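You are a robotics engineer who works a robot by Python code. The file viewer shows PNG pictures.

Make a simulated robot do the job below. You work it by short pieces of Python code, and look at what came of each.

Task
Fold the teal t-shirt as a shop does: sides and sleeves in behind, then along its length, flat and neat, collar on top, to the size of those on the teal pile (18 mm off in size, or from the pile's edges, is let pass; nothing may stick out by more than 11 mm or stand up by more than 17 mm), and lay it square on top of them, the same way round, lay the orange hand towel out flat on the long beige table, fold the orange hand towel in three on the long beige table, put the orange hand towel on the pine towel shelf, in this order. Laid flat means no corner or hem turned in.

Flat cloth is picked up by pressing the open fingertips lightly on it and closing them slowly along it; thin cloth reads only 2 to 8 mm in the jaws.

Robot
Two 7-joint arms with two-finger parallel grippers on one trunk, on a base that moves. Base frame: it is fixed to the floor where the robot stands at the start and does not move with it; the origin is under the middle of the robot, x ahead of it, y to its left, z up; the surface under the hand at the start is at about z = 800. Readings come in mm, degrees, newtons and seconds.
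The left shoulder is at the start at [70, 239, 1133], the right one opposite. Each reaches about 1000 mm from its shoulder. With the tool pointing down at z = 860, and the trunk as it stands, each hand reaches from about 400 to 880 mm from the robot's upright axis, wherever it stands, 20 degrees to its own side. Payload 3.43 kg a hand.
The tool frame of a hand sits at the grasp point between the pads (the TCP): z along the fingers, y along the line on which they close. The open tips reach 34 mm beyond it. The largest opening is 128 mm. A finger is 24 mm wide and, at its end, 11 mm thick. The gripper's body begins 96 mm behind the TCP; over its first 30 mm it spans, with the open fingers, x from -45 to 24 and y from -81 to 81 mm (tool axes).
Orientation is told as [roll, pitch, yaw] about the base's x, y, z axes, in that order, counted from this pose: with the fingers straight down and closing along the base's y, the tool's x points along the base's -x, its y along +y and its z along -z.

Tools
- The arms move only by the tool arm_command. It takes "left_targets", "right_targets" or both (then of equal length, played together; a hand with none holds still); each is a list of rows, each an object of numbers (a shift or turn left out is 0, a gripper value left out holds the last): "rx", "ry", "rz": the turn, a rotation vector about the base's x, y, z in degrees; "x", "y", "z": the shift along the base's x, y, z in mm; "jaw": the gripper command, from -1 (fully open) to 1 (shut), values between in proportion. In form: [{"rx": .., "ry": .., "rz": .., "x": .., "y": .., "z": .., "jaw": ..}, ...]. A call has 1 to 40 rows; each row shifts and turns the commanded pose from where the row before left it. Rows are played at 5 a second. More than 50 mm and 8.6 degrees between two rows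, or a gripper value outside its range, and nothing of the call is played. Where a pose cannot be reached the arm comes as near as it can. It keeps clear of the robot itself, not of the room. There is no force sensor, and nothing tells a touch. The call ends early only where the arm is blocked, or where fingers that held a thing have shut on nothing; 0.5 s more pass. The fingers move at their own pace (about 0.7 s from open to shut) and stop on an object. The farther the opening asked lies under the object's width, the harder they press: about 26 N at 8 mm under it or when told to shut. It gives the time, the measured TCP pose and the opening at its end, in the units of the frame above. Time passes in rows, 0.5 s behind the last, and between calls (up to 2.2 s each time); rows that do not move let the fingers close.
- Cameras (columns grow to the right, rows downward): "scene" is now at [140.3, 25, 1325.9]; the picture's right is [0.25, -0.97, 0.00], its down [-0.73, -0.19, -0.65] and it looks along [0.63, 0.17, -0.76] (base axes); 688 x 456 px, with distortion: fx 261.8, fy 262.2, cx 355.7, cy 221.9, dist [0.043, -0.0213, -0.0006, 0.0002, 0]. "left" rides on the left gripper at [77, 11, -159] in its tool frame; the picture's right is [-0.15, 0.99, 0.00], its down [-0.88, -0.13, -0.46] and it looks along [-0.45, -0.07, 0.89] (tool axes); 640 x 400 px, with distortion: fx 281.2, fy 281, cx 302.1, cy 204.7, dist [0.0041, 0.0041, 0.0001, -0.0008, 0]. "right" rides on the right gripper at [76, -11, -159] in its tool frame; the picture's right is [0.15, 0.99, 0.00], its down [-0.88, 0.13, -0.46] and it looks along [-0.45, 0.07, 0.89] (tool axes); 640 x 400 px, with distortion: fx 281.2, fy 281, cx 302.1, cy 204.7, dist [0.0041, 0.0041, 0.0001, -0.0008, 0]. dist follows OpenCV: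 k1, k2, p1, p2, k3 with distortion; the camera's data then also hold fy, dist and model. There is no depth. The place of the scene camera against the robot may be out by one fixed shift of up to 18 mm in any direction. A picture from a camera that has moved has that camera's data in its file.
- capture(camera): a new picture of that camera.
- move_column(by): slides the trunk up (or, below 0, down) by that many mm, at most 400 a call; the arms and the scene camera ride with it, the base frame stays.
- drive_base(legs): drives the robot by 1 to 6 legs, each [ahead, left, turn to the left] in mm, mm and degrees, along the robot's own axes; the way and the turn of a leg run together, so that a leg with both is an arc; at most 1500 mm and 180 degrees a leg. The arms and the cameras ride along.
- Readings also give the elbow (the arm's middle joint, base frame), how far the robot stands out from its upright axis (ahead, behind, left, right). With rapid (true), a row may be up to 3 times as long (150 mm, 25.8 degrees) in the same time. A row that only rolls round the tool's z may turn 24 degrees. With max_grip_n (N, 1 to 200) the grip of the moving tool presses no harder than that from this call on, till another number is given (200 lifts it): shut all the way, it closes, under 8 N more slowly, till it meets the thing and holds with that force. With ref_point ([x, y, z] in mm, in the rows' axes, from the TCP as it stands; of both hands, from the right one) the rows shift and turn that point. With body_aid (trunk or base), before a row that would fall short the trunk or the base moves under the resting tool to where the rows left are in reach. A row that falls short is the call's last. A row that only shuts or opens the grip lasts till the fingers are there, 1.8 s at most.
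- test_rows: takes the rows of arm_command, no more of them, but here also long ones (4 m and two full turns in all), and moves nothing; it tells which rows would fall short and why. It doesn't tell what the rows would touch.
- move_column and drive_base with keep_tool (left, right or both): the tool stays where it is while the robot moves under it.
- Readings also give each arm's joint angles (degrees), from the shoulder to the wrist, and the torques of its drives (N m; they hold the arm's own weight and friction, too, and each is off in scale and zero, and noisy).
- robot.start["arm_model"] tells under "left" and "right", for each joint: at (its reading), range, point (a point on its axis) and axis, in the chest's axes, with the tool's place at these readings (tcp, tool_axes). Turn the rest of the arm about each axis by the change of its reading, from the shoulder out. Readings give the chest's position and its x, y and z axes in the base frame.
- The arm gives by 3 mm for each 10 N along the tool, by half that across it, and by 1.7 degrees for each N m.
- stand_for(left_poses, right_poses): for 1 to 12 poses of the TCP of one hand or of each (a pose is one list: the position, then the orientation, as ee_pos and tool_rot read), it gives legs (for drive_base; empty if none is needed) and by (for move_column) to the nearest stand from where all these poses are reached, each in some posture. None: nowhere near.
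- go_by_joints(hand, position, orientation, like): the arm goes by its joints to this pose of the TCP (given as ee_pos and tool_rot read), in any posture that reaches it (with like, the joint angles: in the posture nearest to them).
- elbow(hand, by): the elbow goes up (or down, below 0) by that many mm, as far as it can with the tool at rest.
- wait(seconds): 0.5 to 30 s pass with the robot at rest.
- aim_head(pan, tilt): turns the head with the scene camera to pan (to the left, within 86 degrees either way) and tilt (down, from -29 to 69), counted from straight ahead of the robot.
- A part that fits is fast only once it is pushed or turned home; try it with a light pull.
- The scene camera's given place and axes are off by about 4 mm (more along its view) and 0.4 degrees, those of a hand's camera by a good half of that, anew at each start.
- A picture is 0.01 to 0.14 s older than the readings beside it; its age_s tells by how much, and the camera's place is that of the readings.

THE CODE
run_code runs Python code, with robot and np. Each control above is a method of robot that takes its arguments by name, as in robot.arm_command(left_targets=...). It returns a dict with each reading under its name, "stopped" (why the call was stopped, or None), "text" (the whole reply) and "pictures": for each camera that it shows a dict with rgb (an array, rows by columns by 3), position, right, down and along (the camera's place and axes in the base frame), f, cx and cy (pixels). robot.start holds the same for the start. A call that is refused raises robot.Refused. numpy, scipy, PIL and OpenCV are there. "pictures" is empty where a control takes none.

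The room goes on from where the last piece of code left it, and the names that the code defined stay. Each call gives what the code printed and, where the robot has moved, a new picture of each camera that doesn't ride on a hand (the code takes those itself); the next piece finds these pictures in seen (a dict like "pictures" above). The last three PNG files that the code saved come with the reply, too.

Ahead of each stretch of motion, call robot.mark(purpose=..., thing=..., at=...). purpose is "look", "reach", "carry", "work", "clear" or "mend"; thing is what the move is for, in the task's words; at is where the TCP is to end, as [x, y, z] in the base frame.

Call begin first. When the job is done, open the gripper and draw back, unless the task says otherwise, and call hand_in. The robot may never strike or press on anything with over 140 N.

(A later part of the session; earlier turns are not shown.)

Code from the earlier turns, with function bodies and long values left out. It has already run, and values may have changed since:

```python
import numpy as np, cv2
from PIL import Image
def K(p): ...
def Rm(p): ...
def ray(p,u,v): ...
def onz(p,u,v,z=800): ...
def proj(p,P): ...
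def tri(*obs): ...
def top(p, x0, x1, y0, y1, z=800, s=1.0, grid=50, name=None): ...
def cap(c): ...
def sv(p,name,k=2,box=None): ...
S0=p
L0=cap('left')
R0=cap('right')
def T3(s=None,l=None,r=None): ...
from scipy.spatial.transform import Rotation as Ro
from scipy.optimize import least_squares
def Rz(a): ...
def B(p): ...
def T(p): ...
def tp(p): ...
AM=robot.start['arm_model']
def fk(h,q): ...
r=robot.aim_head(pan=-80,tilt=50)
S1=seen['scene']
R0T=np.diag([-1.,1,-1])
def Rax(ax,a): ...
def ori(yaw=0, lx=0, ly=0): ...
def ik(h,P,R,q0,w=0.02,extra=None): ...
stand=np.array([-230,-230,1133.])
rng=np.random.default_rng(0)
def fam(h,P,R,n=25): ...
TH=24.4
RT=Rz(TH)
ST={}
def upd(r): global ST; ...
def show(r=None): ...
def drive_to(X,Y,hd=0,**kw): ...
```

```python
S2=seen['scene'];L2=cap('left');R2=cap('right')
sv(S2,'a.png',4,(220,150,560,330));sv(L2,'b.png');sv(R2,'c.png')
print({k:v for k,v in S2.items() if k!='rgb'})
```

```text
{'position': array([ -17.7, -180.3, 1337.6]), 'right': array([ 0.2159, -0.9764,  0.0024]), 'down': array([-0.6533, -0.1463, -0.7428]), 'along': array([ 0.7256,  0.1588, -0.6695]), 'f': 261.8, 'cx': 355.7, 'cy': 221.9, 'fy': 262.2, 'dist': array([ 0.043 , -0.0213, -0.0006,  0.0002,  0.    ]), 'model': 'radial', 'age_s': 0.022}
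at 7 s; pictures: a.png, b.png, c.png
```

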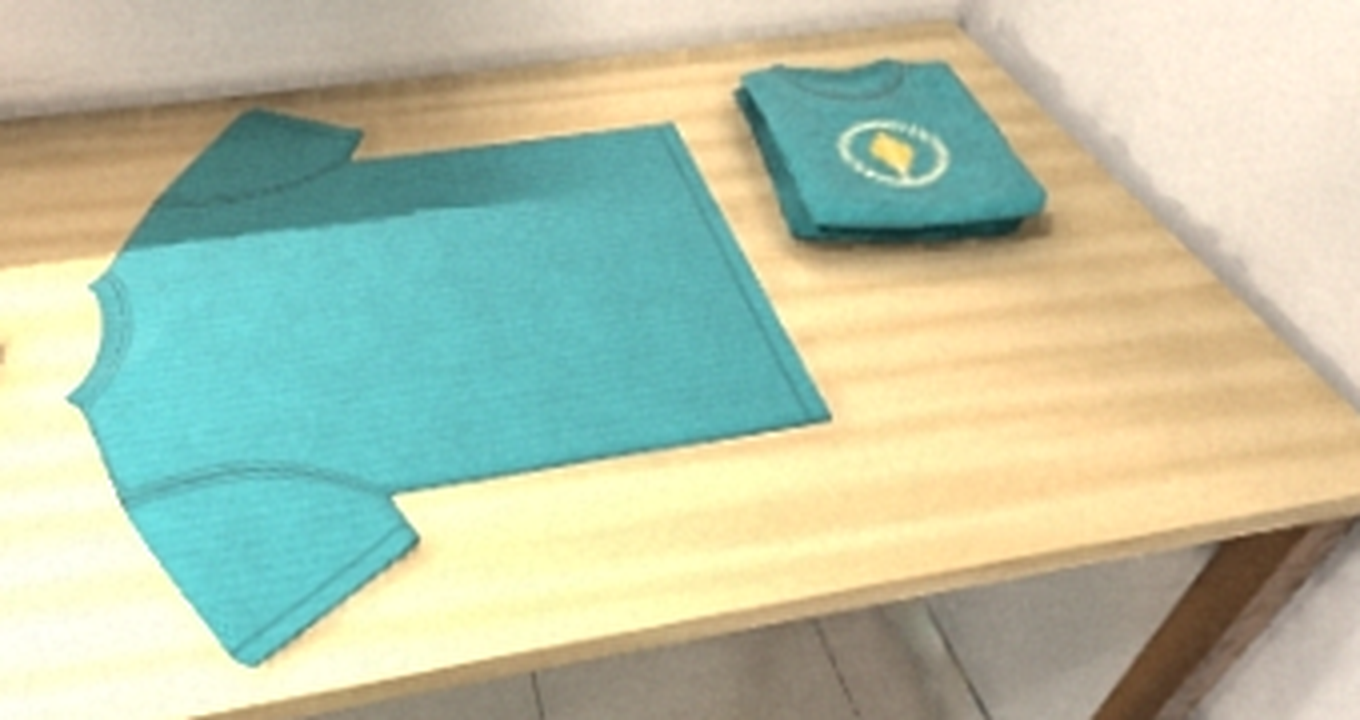

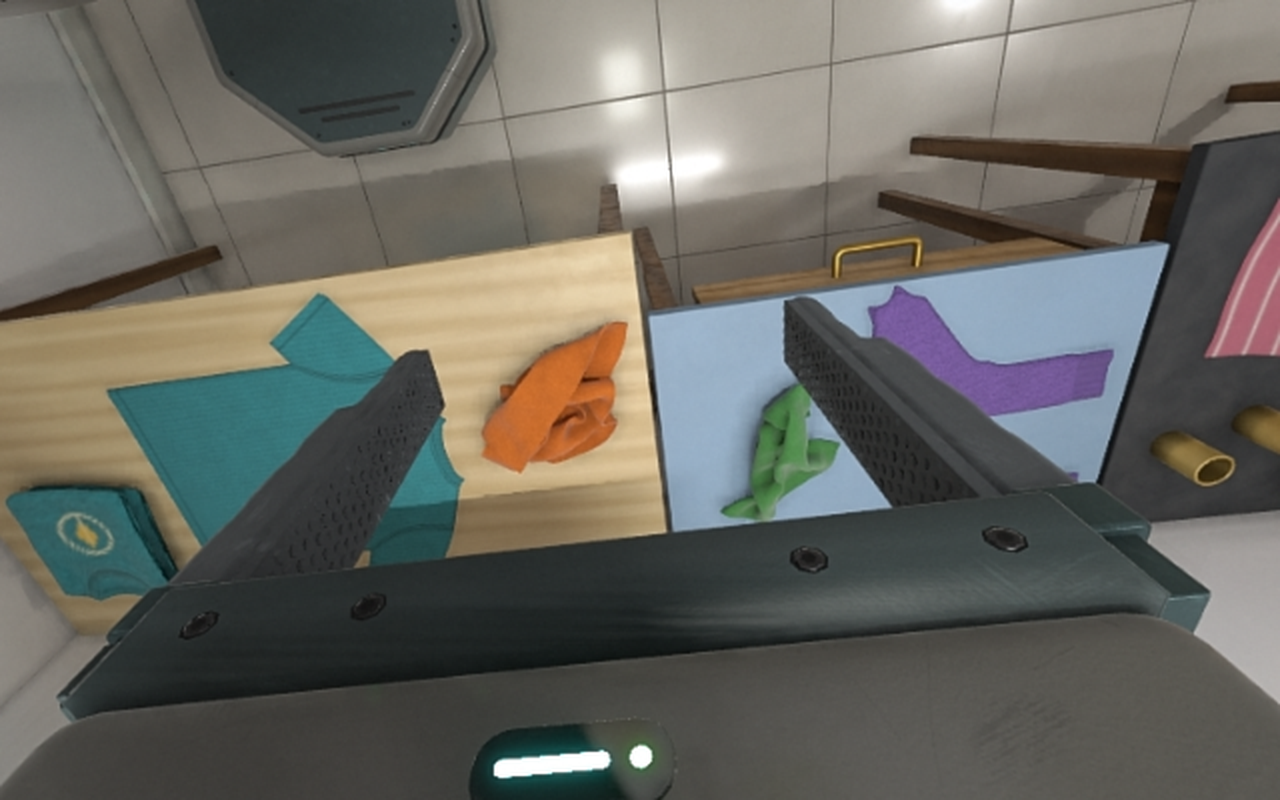

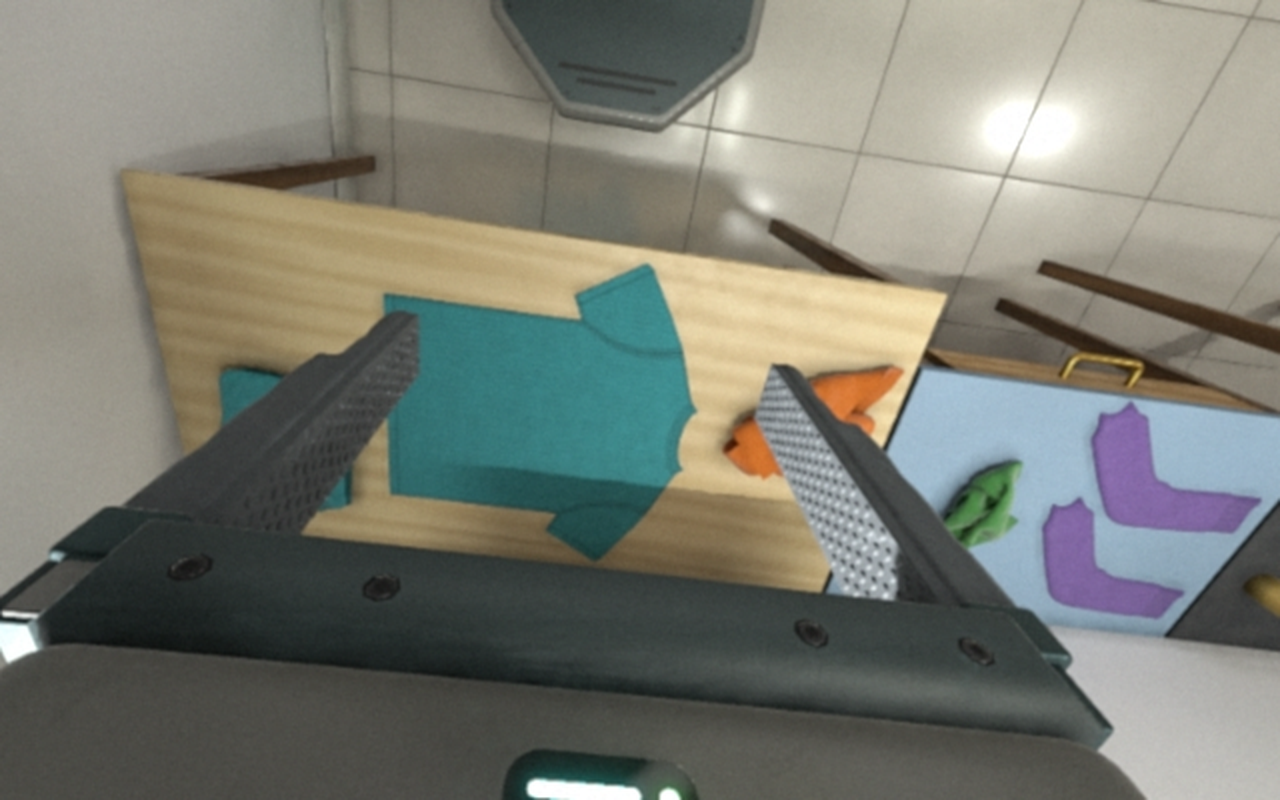

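```python
def px(u,v,k=2,o=(0,0)): return ((u+.5)/k-.5+o[0],(v+.5)/k-.5+o[1])
OBS=[]
PIC={'S0':(S0,'scene',0),'S1':(S1,'scene',0),'S2':(S2,'scene',1),'L0':(L0,'left',0),'R0':(R0,'right',0),'L2':(L2,'left',1),'R2':(R2,'right',1)}
HEAD={0:-0.1,1:24.6}
def add(pn,k=2,o=(0,0),**pts):
    for n,uv in pts.items(): OBS.append((pn,n,px(*uv,k,o)))
add('S0',hemN=(1064,593),hemF=(918,366),sN1=(726,770),sN2=(817,673),pN=(792,640),cN=(581,557),cF=(581,476),sF1=(659,351),sF2=(729,367),pF=(724,388),shFR=(828,143),shFL=(16,203),shBL=(188,76))
add('L0',hemN=(94,336),sN1=(210,113),sN2=(198,205),pN=(227,222),cN=(409,218),cF=(464,290),shFR=(164,538),shFL=(679,203),shBL=(820,462))
add('R0',hemN=(403,239),hemF=(498,448),sN1=(647,71),sN2=(584,149),pN=(603,174),cN=(769,223),cF=(780,302),sF2=(663,428),pF=(664,408),shFR=(618,479),shFL=(1266,322),shBL=(1210,553),tFR=(142,223))
add('S2',4,(220,150),hemN=(831,418),hemF=(676,122),sN1=(253,668),sN2=(421,540),pN=(391,494),cN=(66,398),cF=(88,287),sF1=(252,107),sF2=(364,130),pF=(352,161))
add('S2',1,tFR=(577,270),tFL=(38,373),shFL=(23,103),shFR=(314,85))
add('L2',hemN=(107,390),sN1=(321,293),sN2=(271,343),pN=(291,364),cN=(444,418),cF=(464,481),tFL=(632,232))
add('R2',hemN=(385,294),hemF=(391,493),sN1=(650,263),sN2=(575,297),pN=(582,319),cN=(697,410),cF=(683,470),sF1=(597,561),sF2=(546,529),pF=(556,512),tFR=(122,170),tFL=(947,294))
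add('S1',hemN=(372,575),tFR=(494,355))
CAL={c:np.zeros(6) for c in('scene','left','right')};CAL['shift']=np.zeros(3)
def corr(p,c,hd,cal=None,st=None):
    cal=cal or CAL
    q=dict(p);R=Rm(p);U,_,V=np.linalg.svd(R);R=U@V
    pos=np.array(p['position'],float)+R.T@cal[c][:3]
    if c=='scene': pos=pos+Rz(hd)@cal['shift']
    R=Ro.from_rotvec(np.radians(cal[c][3:])).as_matrix()@R
    if st is not None:
        Q=Rz(st[2]);pos=Q@pos+[st[0],st[1],0];R=R@Q.T
    q['position']=T(pos);q['right'],q['down'],q['along']=[T(a) for a in R];return q
FLAT=['hemN','hemF','sN1','sN2','pN','cN','cF','sF1','sF2','pF']
def BA(z0=None):
    names=sorted({o[1] for o in OBS})
    X0=[]
    for n in names:
        ob=[(tp(PIC[o[0]][0]),*o[2]) for o in OBS if o[1]==n]
        X0.append(tri(*ob)[0] if len(ob)>1 else onz(*ob[0]))
    def un(x): return {'scene':x[:6],'left':x[6:12],'right':x[12:18],'shift':x[18:21]},x[21:24],x[24],x[25:].reshape(-1,3)
    def f(x):
        cal,st,zt,X=un(x)
        P={k:corr(v[0],v[1],HEAD[v[2]],cal,st if v[2]==0 else None) for k,v in PIC.items()}
        e=[(proj(P[o[0]],X[names.index(o[1])])[0]-o[2])/.5 for o in OBS]
        pr=[cal['scene']/[3,3,5,.3,.3,.3],cal['left']/[1.5,1.5,2.5,.2,.2,.2],cal['right']/[1.5,1.5,2.5,.2,.2,.2],cal['shift']/9,st/[2,2,.2],[(X[names.index(n)][2]-zt)/.5 for n in FLAT]]
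        if z0: pr.append([(zt-z0)/.5])
        return np.concatenate(e+pr)
    s=least_squares(f,np.r_[np.zeros(24),800,np.ravel(X0)],loss='soft_l1',f_scale=2)
    cal,st,zt,X=un(s.x);CAL.update(cal)
    print({k:v.round(2) for k,v in cal.items()},st.round(2),'zt',zt.round(1),'rms px',(s.fun[:2*len(OBS)].std()*.5).round(2))
    return dict(zip(names,X))
PT=BA()
for k,v in PT.items(): print(k,v.round(1))
```

```text
{'scene': array([ 5.04, -0.69, -9.73,  0.21,  0.55, -0.1 ]), 'left': array([-0.05,  1.53,  2.16,  0.35,  0.05,  0.13]), 'right': array([ 0.89, -1.49, -3.17,  0.07, -0.08, -0.11]), 'shift': array([-0.22, -4.85, -9.74])} [ 0.56  1.18 -0.07] zt 801.8 rms px 0.39
cF [551.5  56.8 801.7]
cN [435.3  57.1 801.8]
hemF [ 672.5 -440.9  801.8]
hemN [ 312.4 -441.1  801.7]
pF [ 675.5 -149.4  801.7]
pN [ 309.3 -148.8  801.8]
sF1 [775.7 -62.9 801.8]
sF2 [ 715.4 -162.8  801.9]
sN1 [211.9 -63.8 801.7]
sN2 [ 274.4 -163.7  801.7]
shBL [ 804.5  355.7 1169.7]
shFL [ 550.2  357.5 1166.4]
shFR [ 550.1 -202.7 1164.9]
tFL [193.3 384.8 796.4]
tFR [ 194.2 -784.3  796.2]
at 7 s; pictures: none, as the robot has not moved
```

```python
CP={k:corr(v[0],v[1],HEAD[v[2]]) for k,v in PIC.items()}
def C(c):
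    p=cap(c);return corr(p,c,ST['robot x, y, heading'][2])
def tile(ims,n,name):
    H=max(i.shape[0] for i in ims);W=max(i.shape[1] for i in ims)
    rows=(len(ims)+n-1)//n;o=np.zeros((rows*H,n*W,3),np.uint8)
    for k,i in enumerate(ims): o[k//n*H:k//n*H+i.shape[0],k%n*W:k%n*W+i.shape[1]]=i
    Image.fromarray(o).save(name)
def topg(p,*a,**k):
    top(p,*a,name='/tmp/_t.png',**k);return np.array(Image.open('/tmp/_t.png'))
# height of logo by photo consistency
for z in range(815,860,3):
    ims=[top(CP[k],480,640,-660,-520,z=z,s=1,grid=0).astype(float) for k in('S0','S1','S2','L0','L2')]
    g=[(i[...,0]-i[...,0].mean())/i[...,0].std() for i in ims]
    print(z,np.round(np.mean([(g[i]*g[j]).mean() for i in range(5) for j in range(i)]),3),end='; ')
tile([topg(CP[k],420,760,-760,-440,z=835,s=1.5) for k in('S0','S1','S2','L0','L2','R0')],3,'a.png')
```

```text
815 0.404; 818 0.421; 821 0.45; 824 0.488; 827 0.534; 830 0.585; 833 0.635; 836 0.669; 839 0.672; 842 0.645; 845 0.6; 848 0.552; 851 0.506; 854 0.465; 857 0.432;
at 7 s; pictures: _t.png, a.png
```

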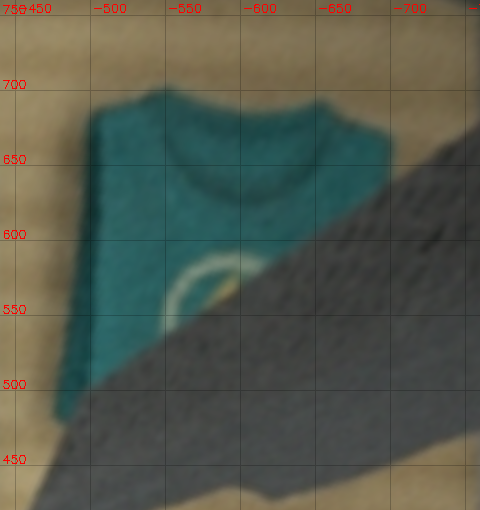

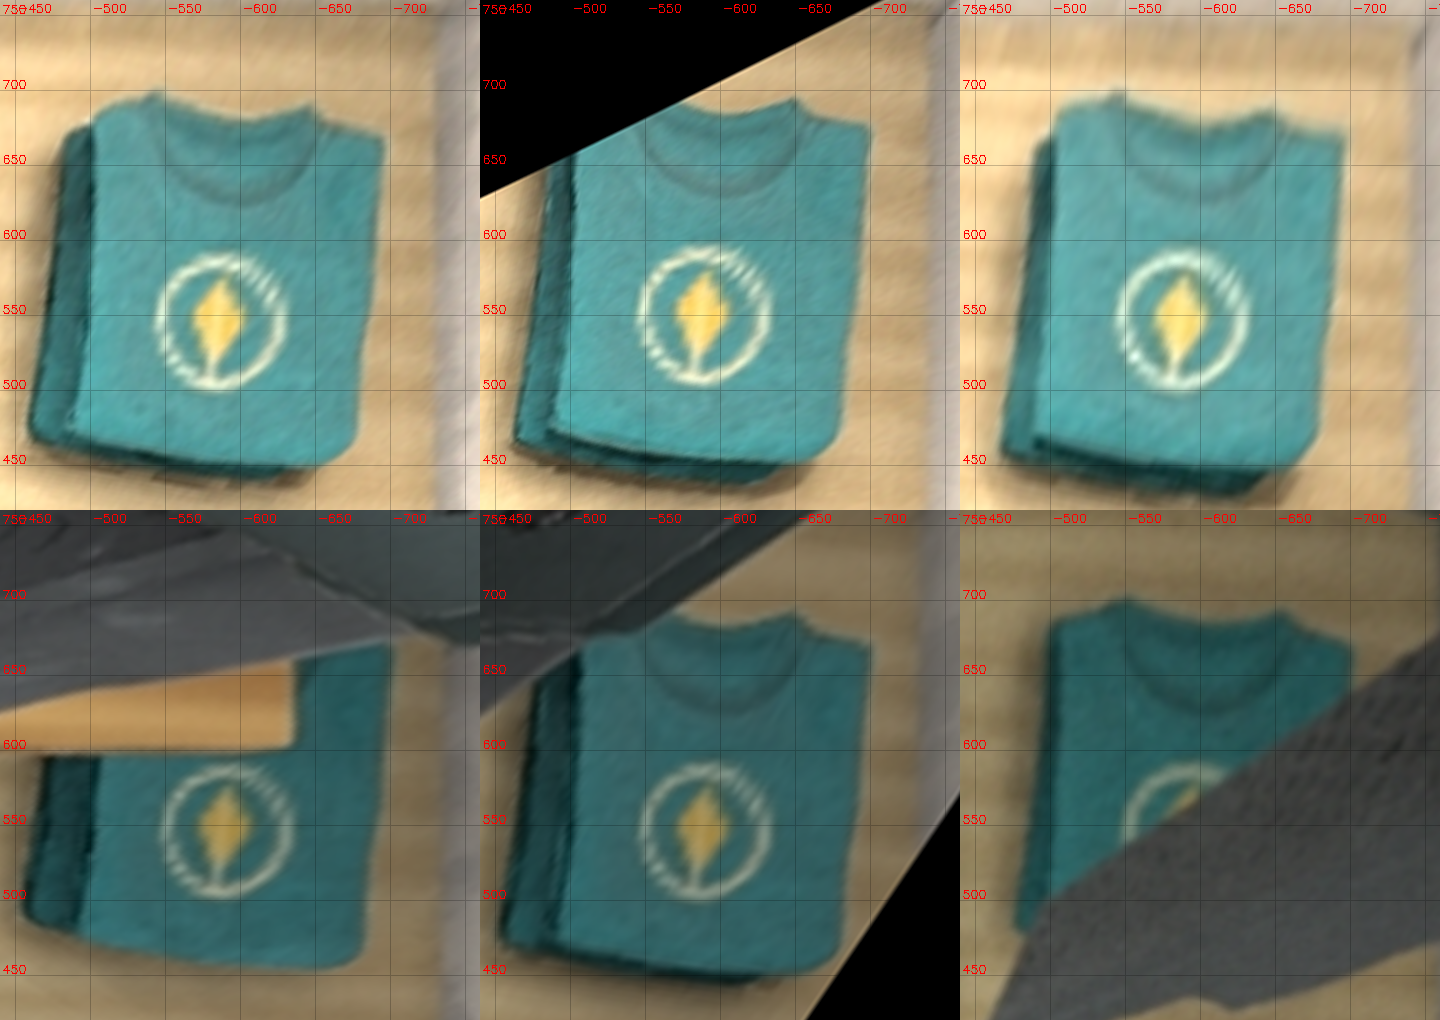

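```python
import os
def topg(p,x0,x1,y0,y1,z=800,s=1.0,grid=50):
    top(p,x0,x1,y0,y1,z=z,s=s,grid=grid,name='/tmp/_t.bmp');return np.array(Image.open('/tmp/_t.bmp'))
def chest():
    return T(ST['chest position']),RT.T@np.array(ST['chest axes']).T
def toeul(R): return Ro.from_matrix(RT@R@R0T.T).as_euler('xyz',degrees=True)
def pose(h,r=None):
    r=r or ST
    return T(r[h+'_ee_pos']),RT.T@Ro.from_euler('xyz',r[h+'_tool_rot'],degrees=True).as_matrix()@R0T
def ikT(h,P,R,q0,ez=None,ch=None,w=.02):
    c,A=ch or chest()
    ex=None if ez is None else (lambda pts:[.05*((A@pts[3]+c)[2]-ez)])
    q,e=ik(h,A.T@(np.array(P)-c),A.T@R,np.array(q0,float),extra=ex,w=w)
    pts=fk(h,q)[2]@A.T+c
    return q,e,pts
def rep(h,P,R,q0,ez=None,ch=None):
    q,e,pts=ikT(h,P,R,q0,ez,ch);print(h,np.round(P),'q',q.round(),'err',round(e,1),'elb',pts[3].round(),'wr',pts[5].round());return q
q=[70,38,-77,126,78,-99,0]
for P,R in [([240,-62,900],ori(-90)),([240,-62,834],ori(-90)),([130,-62,850],ori(-90)),([290,-62,970],ori(-90,10)),([440,-62,850],ori(-90,20))]: q=rep('left',P,R,q,1100)
q=[90,38,-100,110,-90,80,-20]
for P,R in [([335,-425,900],ori(90)),([335,-425,834],ori(90)),([225,-425,850],ori(90)),([290,-425,890],ori(90,20)),([360,-425,850],ori(90,45))]: q=rep('right',P,R,q,1220)
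print(toeul(ori(-90)),toeul(ori(90)))
```

```text
left [240 -62 900] q [ 85.  28. -83. 121.  88. -96.   3.] err 0.0 elb [ 222.  274. 1099.] wr [ 240.  -62. 1136.]
left [240 -62 834] q [ 86.  28. -95. 120.  83. -86.   2.] err 0.0 elb [ 222.  274. 1099.] wr [ 240.  -62. 1070.]
left [130 -62 850] q [ 86.  26. -95. 138.  82. -88.  22.] err 0.0 elb [ 228.  261. 1100.] wr [ 130.  -62. 1086.]
left [290 -62 970] q [  84.   24.  -71.  103.   99. -109.   -8.] err 0.0 elb [ 234.  246. 1101.] wr [ 331.  -62. 1202.]
left [440 -62 850] q [  85.   11.  -91.   54.  101. -100.  -45.] err 0.0 elb [ 256.  147. 1098.] wr [ 521.  -62. 1072.]
right [ 335 -425  900] q [ 128.   35. -147.  126. -104.   50. -172.] err 80.6 elb [ 134. -609. 1332.] wr [ 245. -381. 1109.]
right [ 335 -425  834] q [ 119.   35. -147.  122. -109.   48. -172.] err 69.1 elb [ 159. -610. 1286.] wr [ 256. -387. 1050.]
right [ 225 -425  850] q [ 124.   41. -147.  137. -107.   54. -172.] err 43.3 elb [ 127. -644. 1297.] wr [ 179. -393. 1075.]
right [ 290 -425  890] q [ 127.   33. -147.  128.  -93.   52. -172.] err 120.7 elb [ 142. -598. 1332.] wr [ 231. -368. 1100.]
right [ 360 -425  850] q [  69.   39.  -66.   91.  -76.  115. -172.] err 169.3 elb [ 165. -623. 1021.] wr [ 413. -399. 1074.]
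[  0.    0.  -65.6] [  0.    0.  114.4]
at 7 s; pictures: none, as the robot has not moved
```

```python
q=[90,38,-100,110,80,-80,-20];qs=[]
for P,R in [([335,-425,900],ori(90)),([335,-425,834],ori(90)),([225,-425,850],ori(90)),([290,-425,890],ori(90,20)),([360,-425,850],ori(90,45))]: q=rep('right',P,R,q,1180);qs.append(q)
qR=qs[0]
qL=rep('left',[240,-66,900],ori(-90),[85,28,-83,121,88,-96,3],1100)
def gbj(h,P,R,q=None):
    kw={} if q is None else dict(like=[float(a) for a in q])
    return upd(robot.go_by_joints(hand=h,position=B(P).tolist(),orientation=toeul(R).tolist(),**kw))
robot.mark(purpose="reach",thing="teal t-shirt",at=B([335,-425,900]).tolist())
try:
    gbj('right',[335,-425,900],ori(90),qR);show()
except robot.Refused as e: print('refused',e)
```

```text
right [ 335 -425  900] q [ 100.   50. -104.  108.   94.  -82.  -33.] err 0.0 elb [ 126. -687. 1179.] wr [ 335. -425. 1136.]
right [ 335 -425  834] q [ 101.   48. -116.  107.   92.  -71.  -32.] err 0.0 elb [ 137. -676. 1179.] wr [ 335. -425. 1070.]
right [ 225 -425  850] q [ 103.   57. -116.  128.   87.  -74.  -19.] err 0.0 elb [  88. -719. 1180.] wr [ 225. -425. 1086.]
right [ 290 -425  890] q [ 100.   46. -109.  101.  111.  -90.  -39.] err 0.0 elb [ 145. -667. 1180.] wr [ 371. -425. 1112.]
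right [ 360 -425  850] q [  99.   20. -140.   56.  143. -102.  -72.] err 0.0 elb [ 239. -508. 1173.] wr [ 527. -425. 1017.]
left [240 -66 900] q [ 85.  27. -83. 121.  88. -96.   3.] err 0.0 elb [ 224.  270. 1100.] wr [ 240.  -66. 1136.]
t 13.1 stopped None
left T [ 125.6  358.2 1426.7] rot [0.0, -0.1, 24.5] gap 128.0 q [5.2, 146.6, 10.3, 72.3, 144.6, -115.3, -1.5] elb [-171.  331. 1495.] tq [6.33, 13.99, 3.69, -5.31, -0.03, -0.12, -0.04]
right T [ 335.8 -424.9  899.5] rot [-0.1, 0.2, 114.5] gap 128.0 q [101.3, 50.2, -105.0, 108.8, 94.5, -81.8, -32.7] elb [ 124. -688. 1183.] tq [21.3, -2.56, 8.53, -1.4, -0.04, -0.21, -0.05]
base T [-240.5 -140.7] 0.20000000000000284 chest [-236.7 -138.9 1132.3]
at 13 s; pictures: scene
```

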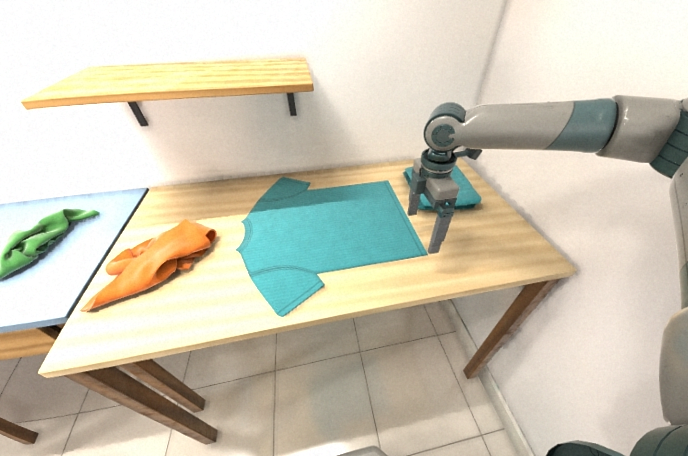

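```python
robot.mark(purpose="reach",thing="teal t-shirt",at=B([240,-66,900]).tolist())
try:
    gbj('left',[240,-66,900],ori(-90),qL);show()
except robot.Refused as e: print('refused',e)
L3=cap('left');R3=cap('right');sv(L3,'a.png');sv(R3,'b.png')
```

```text
refused it found no way there; nothing moved
at 13 s; pictures: scene, a.png, b.png
```

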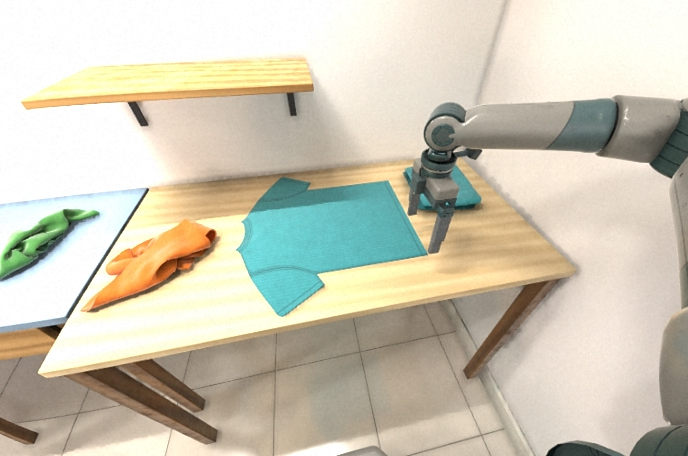

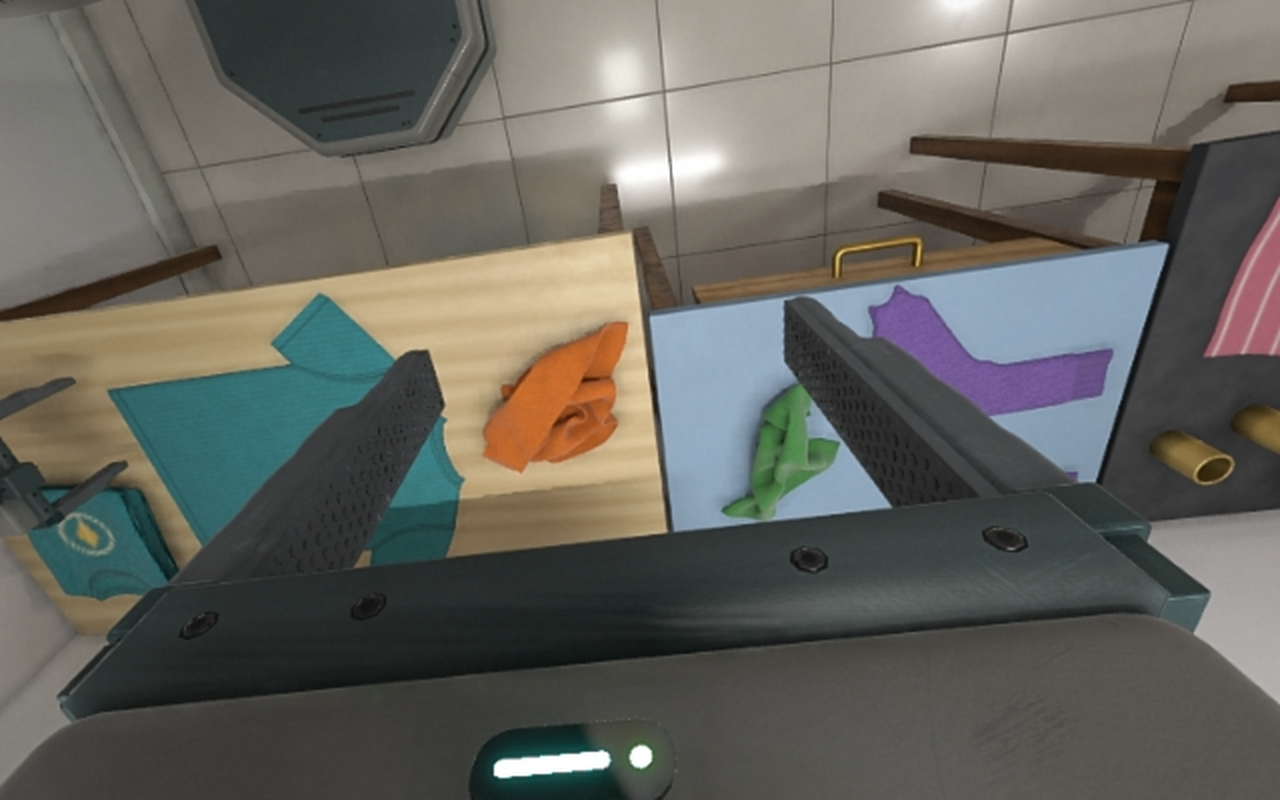

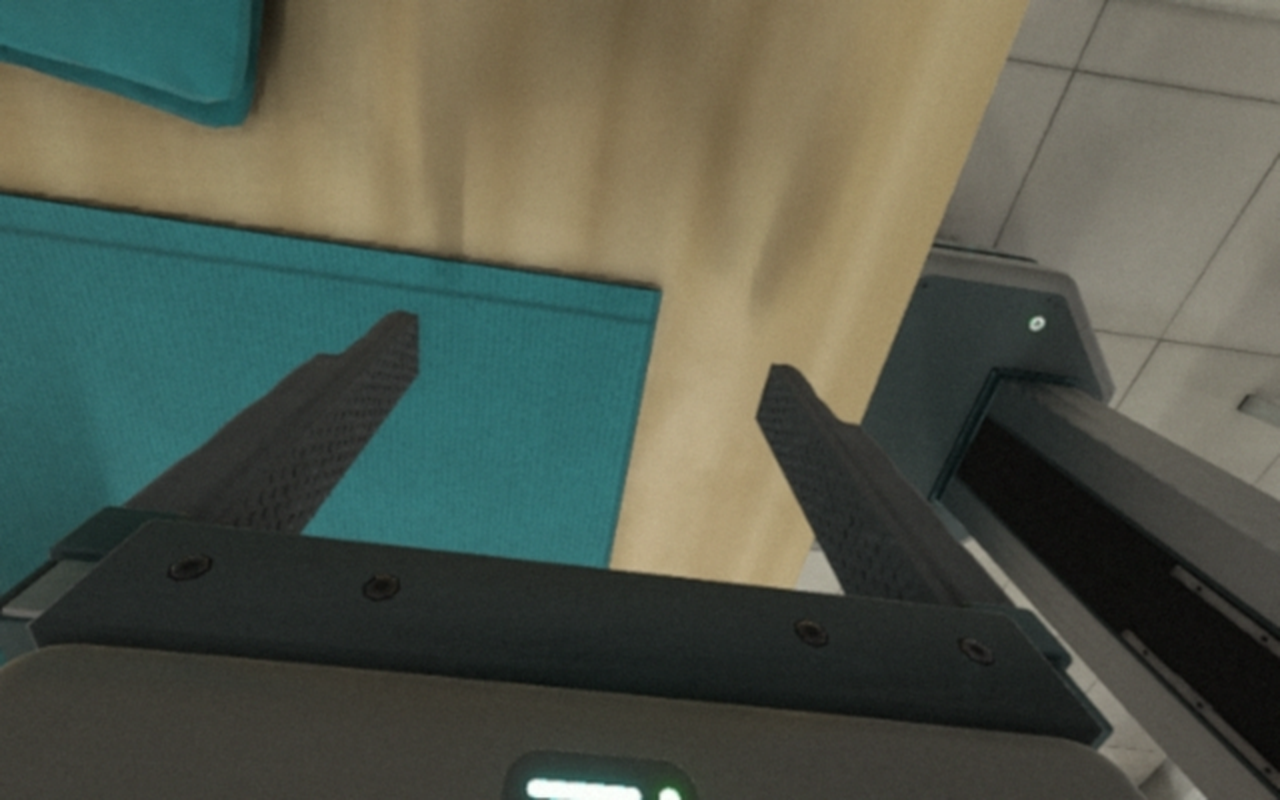

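```python
q0=np.array(ST['left_joint angles']);c,A=chest()
def dev(h,qa,qb):
    Ps=np.array([A@fk(h,qa+(qb-qa)*t)[0]+c for t in np.linspace(0,1,25)])
    a,b=Ps[0],Ps[-1];d=(b-a)/np.linalg.norm(b-a)
    t=np.clip((Ps-a)@d,0,np.linalg.norm(b-a));return np.linalg.norm(Ps-a-np.outer(t,d),axis=1).max().round(),(Ps[:,2].min()-min(a[2],b[2])).round(),Ps.max(0).round()
print(dev('left',q0,qL))
for P in([200,300,1150],[200,400,1100],[240,200,1050],[150,500,1200],[240,100,1000],[150,350,1300],[100,500,1000]):
  for ez in(1100,1250):
    q,e,pts=ikT('left',P,ori(-45),[60,70,-80,110,90,-100,20],ez)
    print(P,ez,q.round(),round(e,1),dev('left',q0,q),dev('left',q,qL))
```

```text
(np.float64(340.0), np.float64(-14.0), array([ 263.,  509., 1428.]))
[200, 300, 1150] 1100 [ 125.   71.  -91.  111.  114. -115.    1.] 0.6 (np.float64(258.0), np.float64(-53.0), array([ 200.,  513., 1428.])) (np.float64(63.0), np.float64(0.0), array([ 284.,  300., 1150.]))
[200, 300, 1150] 1250 [ 131.   71.  -98.  111.  115. -113.   -0.] 0.0 (np.float64(263.0), np.float64(-59.0), array([ 200.,  516., 1428.])) (np.float64(64.0), np.float64(0.0), array([ 284.,  300., 1150.]))
[200, 400, 1100] 1100 [ 122.   80.  -93.  106.  104. -115.  -17.] 0.4 (np.float64(249.0), np.float64(-36.0), array([ 200.,  543., 1428.])) (np.float64(82.0), np.float64(0.0), array([ 303.,  400., 1100.]))
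[200, 400, 1100] 1250 [ 159.   77. -138.  106.  108. -105.  -19.] 0.1 (np.float64(274.0), np.float64(-75.0), array([ 200.,  556., 1428.])) (np.float64(86.0), np.float64(0.0), array([ 305.,  400., 1103.]))
[240, 200, 1050] 1100 [  87.   59.  -59.  120.  103. -115.   18.] 0.2 (np.float64(250.0), np.float64(-15.0), array([ 240.,  492., 1428.])) (np.float64(26.0), np.float64(0.0), array([ 266.,  200., 1050.]))
[240, 200, 1050] 1250 [ 121.   62. -104.  120.  109.  -95.   12.] 0.0 (np.float64(277.0), np.float64(-27.0), array([ 240.,  513., 1428.])) (np.float64(30.0), np.float64(0.0), array([ 270.,  200., 1050.]))
[150, 500, 1200] 1100 [   5.  108.   21.   89.  110. -115.  -39.] 0.8 (np.float64(18.0), np.float64(0.0), array([ 150.,  500., 1428.])) (np.float64(177.0), np.float64(-8.0), array([ 279.,  507., 1200.]))
[150, 500, 1200] 1250 [   5.  109.   21.   89.  110. -115.  -39.] 0.2 (np.float64(18.0), np.float64(0.0), array([ 150.,  500., 1428.])) (np.float64(177.0), np.float64(-9.0), array([ 279.,  507., 1200.]))
[240, 100, 1000] 1100 [  81.   47.  -60.  124.   99. -113.   32.] 0.0 (np.float64(273.0), np.float64(-15.0), array([ 240.,  488., 1428.])) (np.float64(10.0), np.float64(0.0), array([ 249.,  100., 1000.]))
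[240, 100, 1000] 1250 [ 114.   51. -102.  124.  106.  -87.   27.] 0.0 (np.float64(287.0), np.float64(-12.0), array([ 243.,  507., 1428.])) (np.float64(13.0), np.float64(0.0), array([ 253.,  100., 1000.]))
[150, 350, 1300] 1100 [ 170.   61. -133.   95.  126. -115.  -16.] 24.0 (np.float64(285.0), np.float64(-173.0), array([ 191.,  539., 1428.])) (np.float64(100.0), np.float64(0.0), array([ 306.,  340., 1291.]))
[150, 350, 1300] 1250 [ 170.   61. -133.   95.  126. -115.  -16.] 24.0 (np.float64(285.0), np.float64(-173.0), array([ 192.,  539., 1428.])) (np.float64(100.0), np.float64(0.0), array([ 306.,  340., 1291.]))
[100, 500, 1000] 1100 [ 116.  101.  -94.  111.   93. -112.  -34.] 0.0 (np.float64(217.0), np.float64(-1.0), array([ 123.,  571., 1428.])) (np.float64(126.0), np.float64(0.0), array([ 298.,  500., 1015.]))
[100, 500, 1000] 1250 [ 42. 111. -41. 111. 105. -87. -38.] 0.0 (np.float64(97.0), np.float64(0.0), array([ 123.,  533., 1428.])) (np.float64(103.0), np.float64(-31.0), array([ 259.,  500., 1000.]))
at 13 s; pictures: none, as the robot has not moved
```

```python
P=[140,470,1120]
q,e,pts=ikT('left',P,ori(-45),[15,105,0,100,105,-105,-30],1200)
print(q.round(),e,dev('left',q0,q),dev('left',q,qL))
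if e<1 and dev('left',q,qL)[0]<175 and dev('left',q0,q)[0]<150:
    gbj('left',P,ori(-45),q)
    gbj('left',[240,-66,900],ori(-90),qL);show()
    L3=cap('left');R3=cap('right');sv(L3,'a.png')
```

```text
[  17.   98.   11.  103.  105. -115.  -29.] 0.027402700409893885 (np.float64(49.0), np.float64(0.0), array([ 140.,  476., 1428.])) (np.float64(120.0), np.float64(0.0), array([ 272.,  470., 1120.]))
t 21.6 stopped None
left T [240.2 -66.5 899.8] rot [-0.2, 0.0, -65.5] gap 128.0 q [84.2, 27.5, -82.3, 121.3, 88.2, -97.0, 3.4] elb [ 223.  270. 1098.] tq [23.05, 0.4, 7.64, 0.54, -0.1, 0.0, -0.11]
right T [ 335.1 -425.8  899.7] rot [-0.1, 0.1, 114.5] gap 128.0 q [101.4, 50.4, -105.0, 109.2, 94.4, -81.7, -32.4] elb [ 124. -689. 1184.] tq [21.48, -1.96, 8.58, -1.33, -0.06, -0.24, -0.04]
base T [-240.5 -140.7] 0.20000000000000284 chest [-235.3 -140.  1133.6]
at 22 s; pictures: scene, a.png
```

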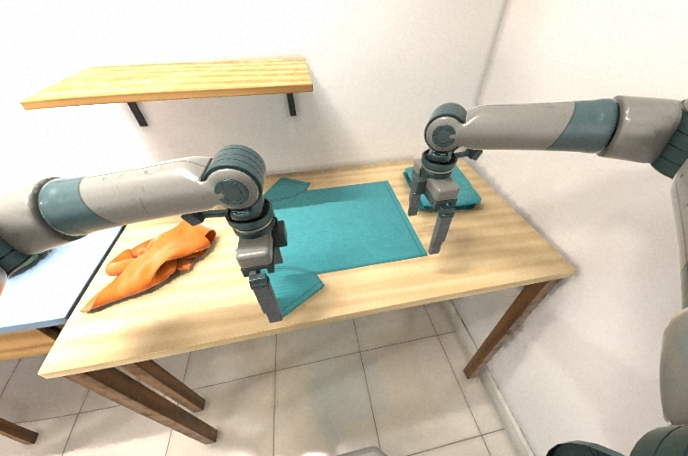

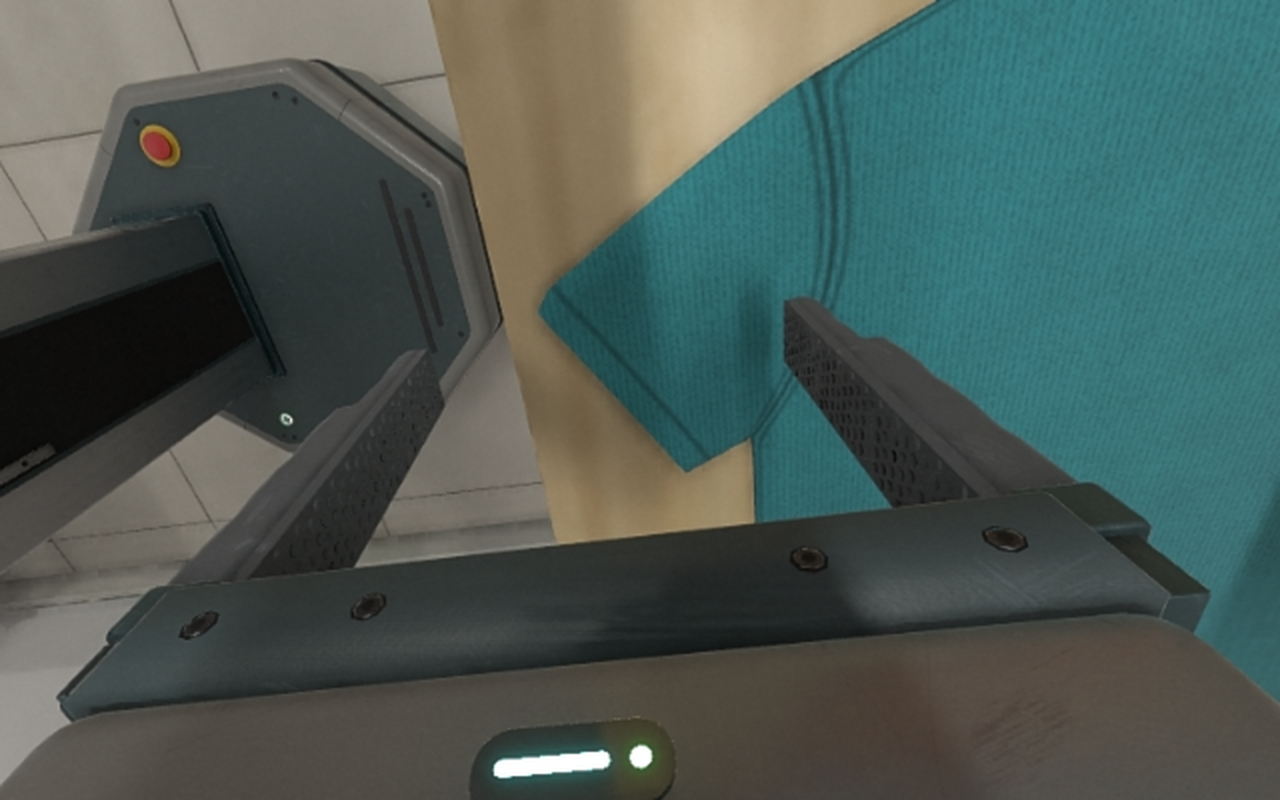

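```python
PIC['L3']=(L3,'left',1);PIC['R3']=(R3,'right',1)
add('L3',sN1=(539,312),sN2=(688,472),pN=(752,438))
add('R3',hemN=(661,290))
PT=BA()
for k,v in PT.items(): print(k,v.round(1))
CP={k:corr(v[0],v[1],HEAD[v[2]]) for k,v in PIC.items()}
for h,k in(('left','L3'),('right','R3')):
    P,R=pose(h)
    print(h,[(proj(CP[k],P+R@np.array([x,y,34]))[0]*2+.5).round() for y in(-64,64) for x in(12,-12)])
tile([topg(CP['L3'],170,420,-220,60,z=801,s=2.5,grid=20),topg(CP['R3'],270,520,-560,-280,z=801,s=2.5,grid=20)],2,'a.png')
```

```text
{'scene': array([ 4.9 , -1.12, -9.66,  0.25,  0.61, -0.04]), 'left': array([ 0.31, -0.38, -0.04,  0.26,  0.11,  0.23]), 'right': array([ 1.07, -2.32, -5.73, -0.04, -0.09, -0.02]), 'shift': array([-3.6 , -6.04, -8.52])} [ 1.02 -0.19 -0.05] zt 803.0 rms px 0.39
cF [547.8  56.8 802.9]
cN [431.6  56.9 803. ]
hemF [ 669.4 -440.6  803. ]
hemN [ 309.6 -441.8  802.9]
pF [ 671.8 -149.3  802.9]
pN [ 305.9 -148.9  802.8]
sF1 [771.7 -62.7 803. ]
sF2 [ 711.7 -162.6  803.1]
sN1 [208.2 -64.8 803. ]
sN2 [ 270.9 -164.5  803.1]
shBL [ 800.9  356.3 1170.5]
shFL [ 546.9  357.9 1167.3]
shFR [ 547.6 -202.9 1165.8]
tFL [189.3 384.5 797.2]
tFR [ 192.  -785.7  797. ]
left [array([429., 349.]), array([446., 406.]), array([780., 300.]), array([781., 362.])]
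right [array([430., 311.]), array([430., 372.]), array([775., 359.]), array([758., 415.])]
at 22 s; pictures: a.png
```

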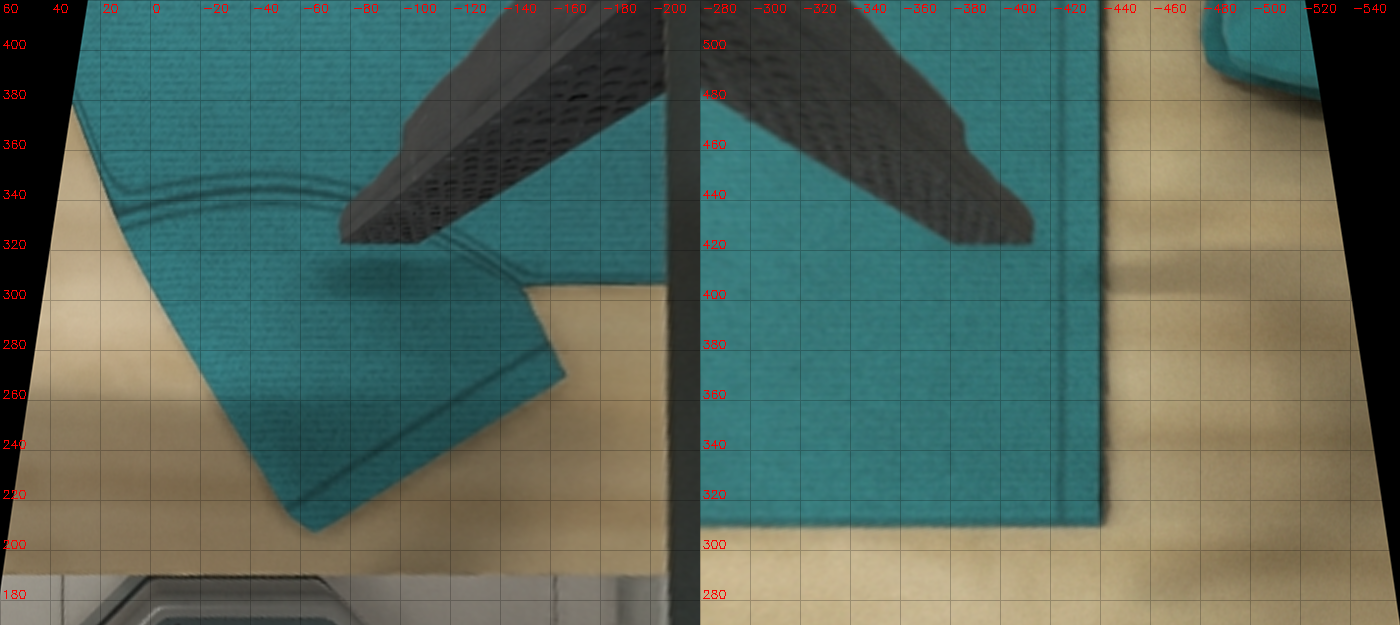

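```python
from scipy.spatial.transform import Slerp
CMD={'left':[np.array([240,-66,900.]),ori(-90),128.],'right':[np.array([335,-425,900.]),ori(90),128.]}
def g2j(g): return float(np.clip(1-g/64.,-1,1))
def mkrows(h,seq):
    P,R,g=CMD[h];rows=[]
    for P2,R2,g2 in seq:
        d=B(np.array(P2,float)-P);rv=B(Ro.from_matrix(R2@R.T).as_rotvec(degrees=True))
        row=dict(x=float(d[0]),y=float(d[1]),z=float(d[2]),rx=float(rv[0]),ry=float(rv[1]),rz=float(rv[2]))
        if g2 is not None and g2!=g: row['jaw']=g2j(g2);g=g2
        rows.append(row);P=np.array(P2,float);R=R2
    return rows,[P,R,g]
def play(left=None,right=None,test=False,**kw):
    a={};new={}
    for h,s in(('left',left),('right',right)):
        if s is not None: a[h+'_targets'],new[h]=mkrows(h,s)
    if test:
        r=robot.test_rows(**a);print(r['text']);return r
    r=upd(robot.arm_command(**a,**kw));CMD.update(new)
    if r['stopped']: print('STOPPED',r['stopped'])
    return r
def lin(a,b,n,ease=True):
    # a,b = (P,R,gap); n rows
    sl=Slerp([0,1],Ro.from_matrix([a[1],b[1]]));o=[]
    for i in range(1,n+1):
        t=i/n;s=(t*t*(3-2*t)*.6+.4*t) if ease else t
        o.append((np.array(a[0],float)*(1-s)+np.array(b[0],float)*s,sl([min(s,1)]).as_matrix()[0],b[2]))
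    return o
def to(h,P=None,R=None,g=None,n=5,ease=True):
    a=CMD[h];return lin(a,(a[0] if P is None else P,a[1] if R is None else R,a[2] if g is None else g),n,ease)
def brief():
    for h in('left','right'):
        P,R=pose(h);print(h,P.round(1),'d',(P-CMD[h][0]).round(1),'rot err',Ro.from_matrix(R@CMD[h][1].T).as_rotvec(degrees=True).round(1),'gap',ST[h+'_finger_gap'],'elb',T(ST[h+'_elbow']).round(),'q',np.round(ST[h+'_joint angles']),'tq',ST[h+'_joint torques'])
    print('t',ST['time_s'],'chest',T(ST['chest position']).round(1))
robot.mark(purpose="reach",thing="teal t-shirt",at=B([238,-68,835]).tolist())
play(to('left',[238,-68,842],g=34,n=6),to('right',[333,-426,842],g=34,n=6));brief()
L4=cap('left');R4=cap('right')
tile([cv2.resize(p['rgb'][60:300,180:420],None,fx=3,fy=3,interpolation=cv2.INTER_CUBIC) for p in(L4,R4)],2,'a.png')
```

```text
left [237.  -68.3 842.1] d [-1.  -0.3  0.1] rot err [ 0.  -0.1  0.1] gap 33.7 elb [ 218.  270. 1061.] q [ 79.  28. -86. 121.  81. -94.   3.] tq [23.55, 0.67, 7.61, 1.35, 0.0, -0.1, -0.08]
right [ 332.6 -426.6  842. ] d [-0.4 -0.6  0. ] rot err [-0.1 -0.   0.1] gap 33.7 elb [ 127. -688. 1154.] q [  96.   50. -106.  109.   89.  -78.  -32.] tq [21.16, -1.65, 8.6, -0.88, -0.08, -0.2, 0.02]
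t 23.9 chest [-235.3 -140.  1133.6]
at 24 s; pictures: scene, a.png
```

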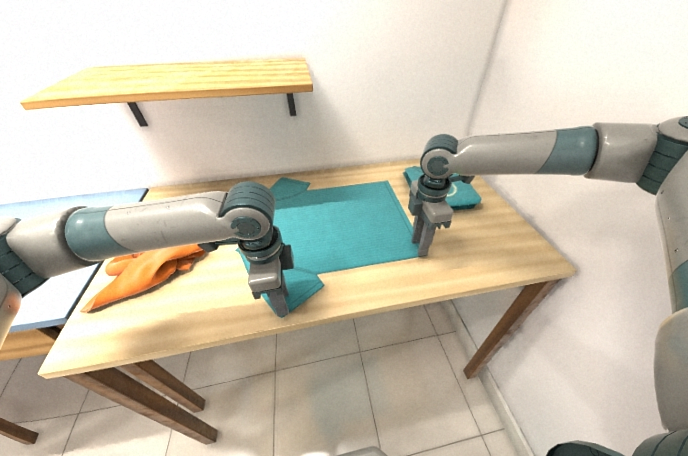

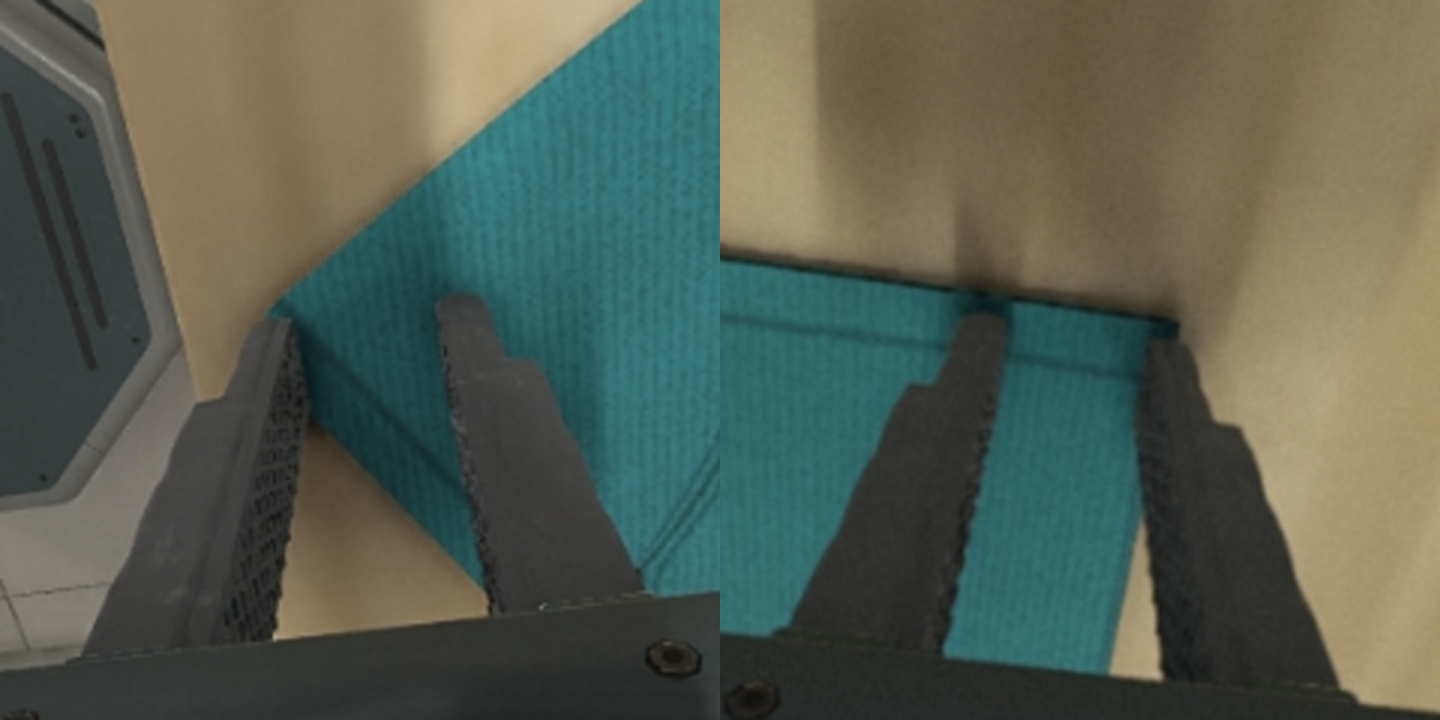

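```python
def dz(h,d): return [CMD[h][0]+[0,0,d]][0]
play(to('left',dz('left',-7),n=2),to('right',dz('right',-7),n=2));brief()
```

```text
left [237.4 -68.  836.8] d [-0.6 -0.   1.8] rot err [ 0.  -0.1  0.1] gap 33.7 elb [ 217.  270. 1057.] q [ 78.  28. -86. 121.  80. -94.   3.] tq [21.87, 0.13, 6.69, 1.28, -0.06, 0.1, -0.05]
right [ 332.7 -425.8  836.7] d [-0.3  0.2  1.7] rot err [ 0.  -0.1  0.1] gap 33.7 elb [ 128. -687. 1151.] q [  95.   50. -106.  109.   89.  -77.  -32.] tq [20.08, -0.56, 7.51, -0.55, -0.12, -0.24, -0.03]
t 24.7 chest [-235.7 -139.9 1133.7]
at 25 s; pictures: scene
```

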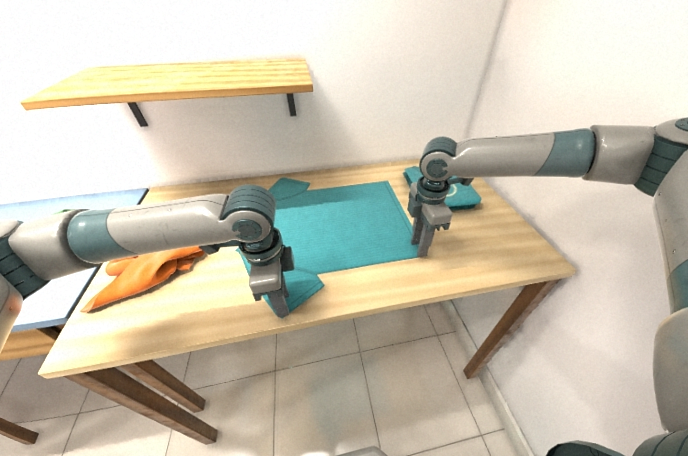

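```python
def closing(h,gs,shift=(0,0,0)):
    P,R,g0=CMD[h];return [(P+np.array(shift,float)*(g0-g)/g0,R,g) for g in gs]
def zoom(name='a.png',box=(150,40,450,300),k=2.4):
    a=[cap('left'),cap('right')]
    tile([cv2.resize(p['rgb'][box[1]:box[3],box[0]:box[2]],None,fx=k,fy=k,interpolation=cv2.INTER_CUBIC) for p in a],2,name)
gs=[29,24,19,14,0,0]
play(closing('left',gs),closing('right',gs));brief();zoom()
```

```text
left [237.6 -68.1 836.6] d [-0.4 -0.1  1.6] rot err [-0.1 -0.   0.1] gap 5.0 elb [ 217.  270. 1057.] q [ 78.  28. -86. 121.  80. -94.   3.] tq [21.79, 0.96, 6.58, 1.24, -0.12, -0.34, -0.1]
right [ 332.8 -426.1  836.7] d [-0.2 -0.1  1.7] rot err [0.1 0.1 0. ] gap 5.0 elb [ 128. -687. 1151.] q [  95.   50. -106.  109.   89.  -77.  -32.] tq [20.2, -0.6, 7.31, -0.66, -0.11, -0.32, -0.04]
t 31.7 chest [-235.9 -140.  1133.6]
at 32 s; pictures: scene, a.png
```

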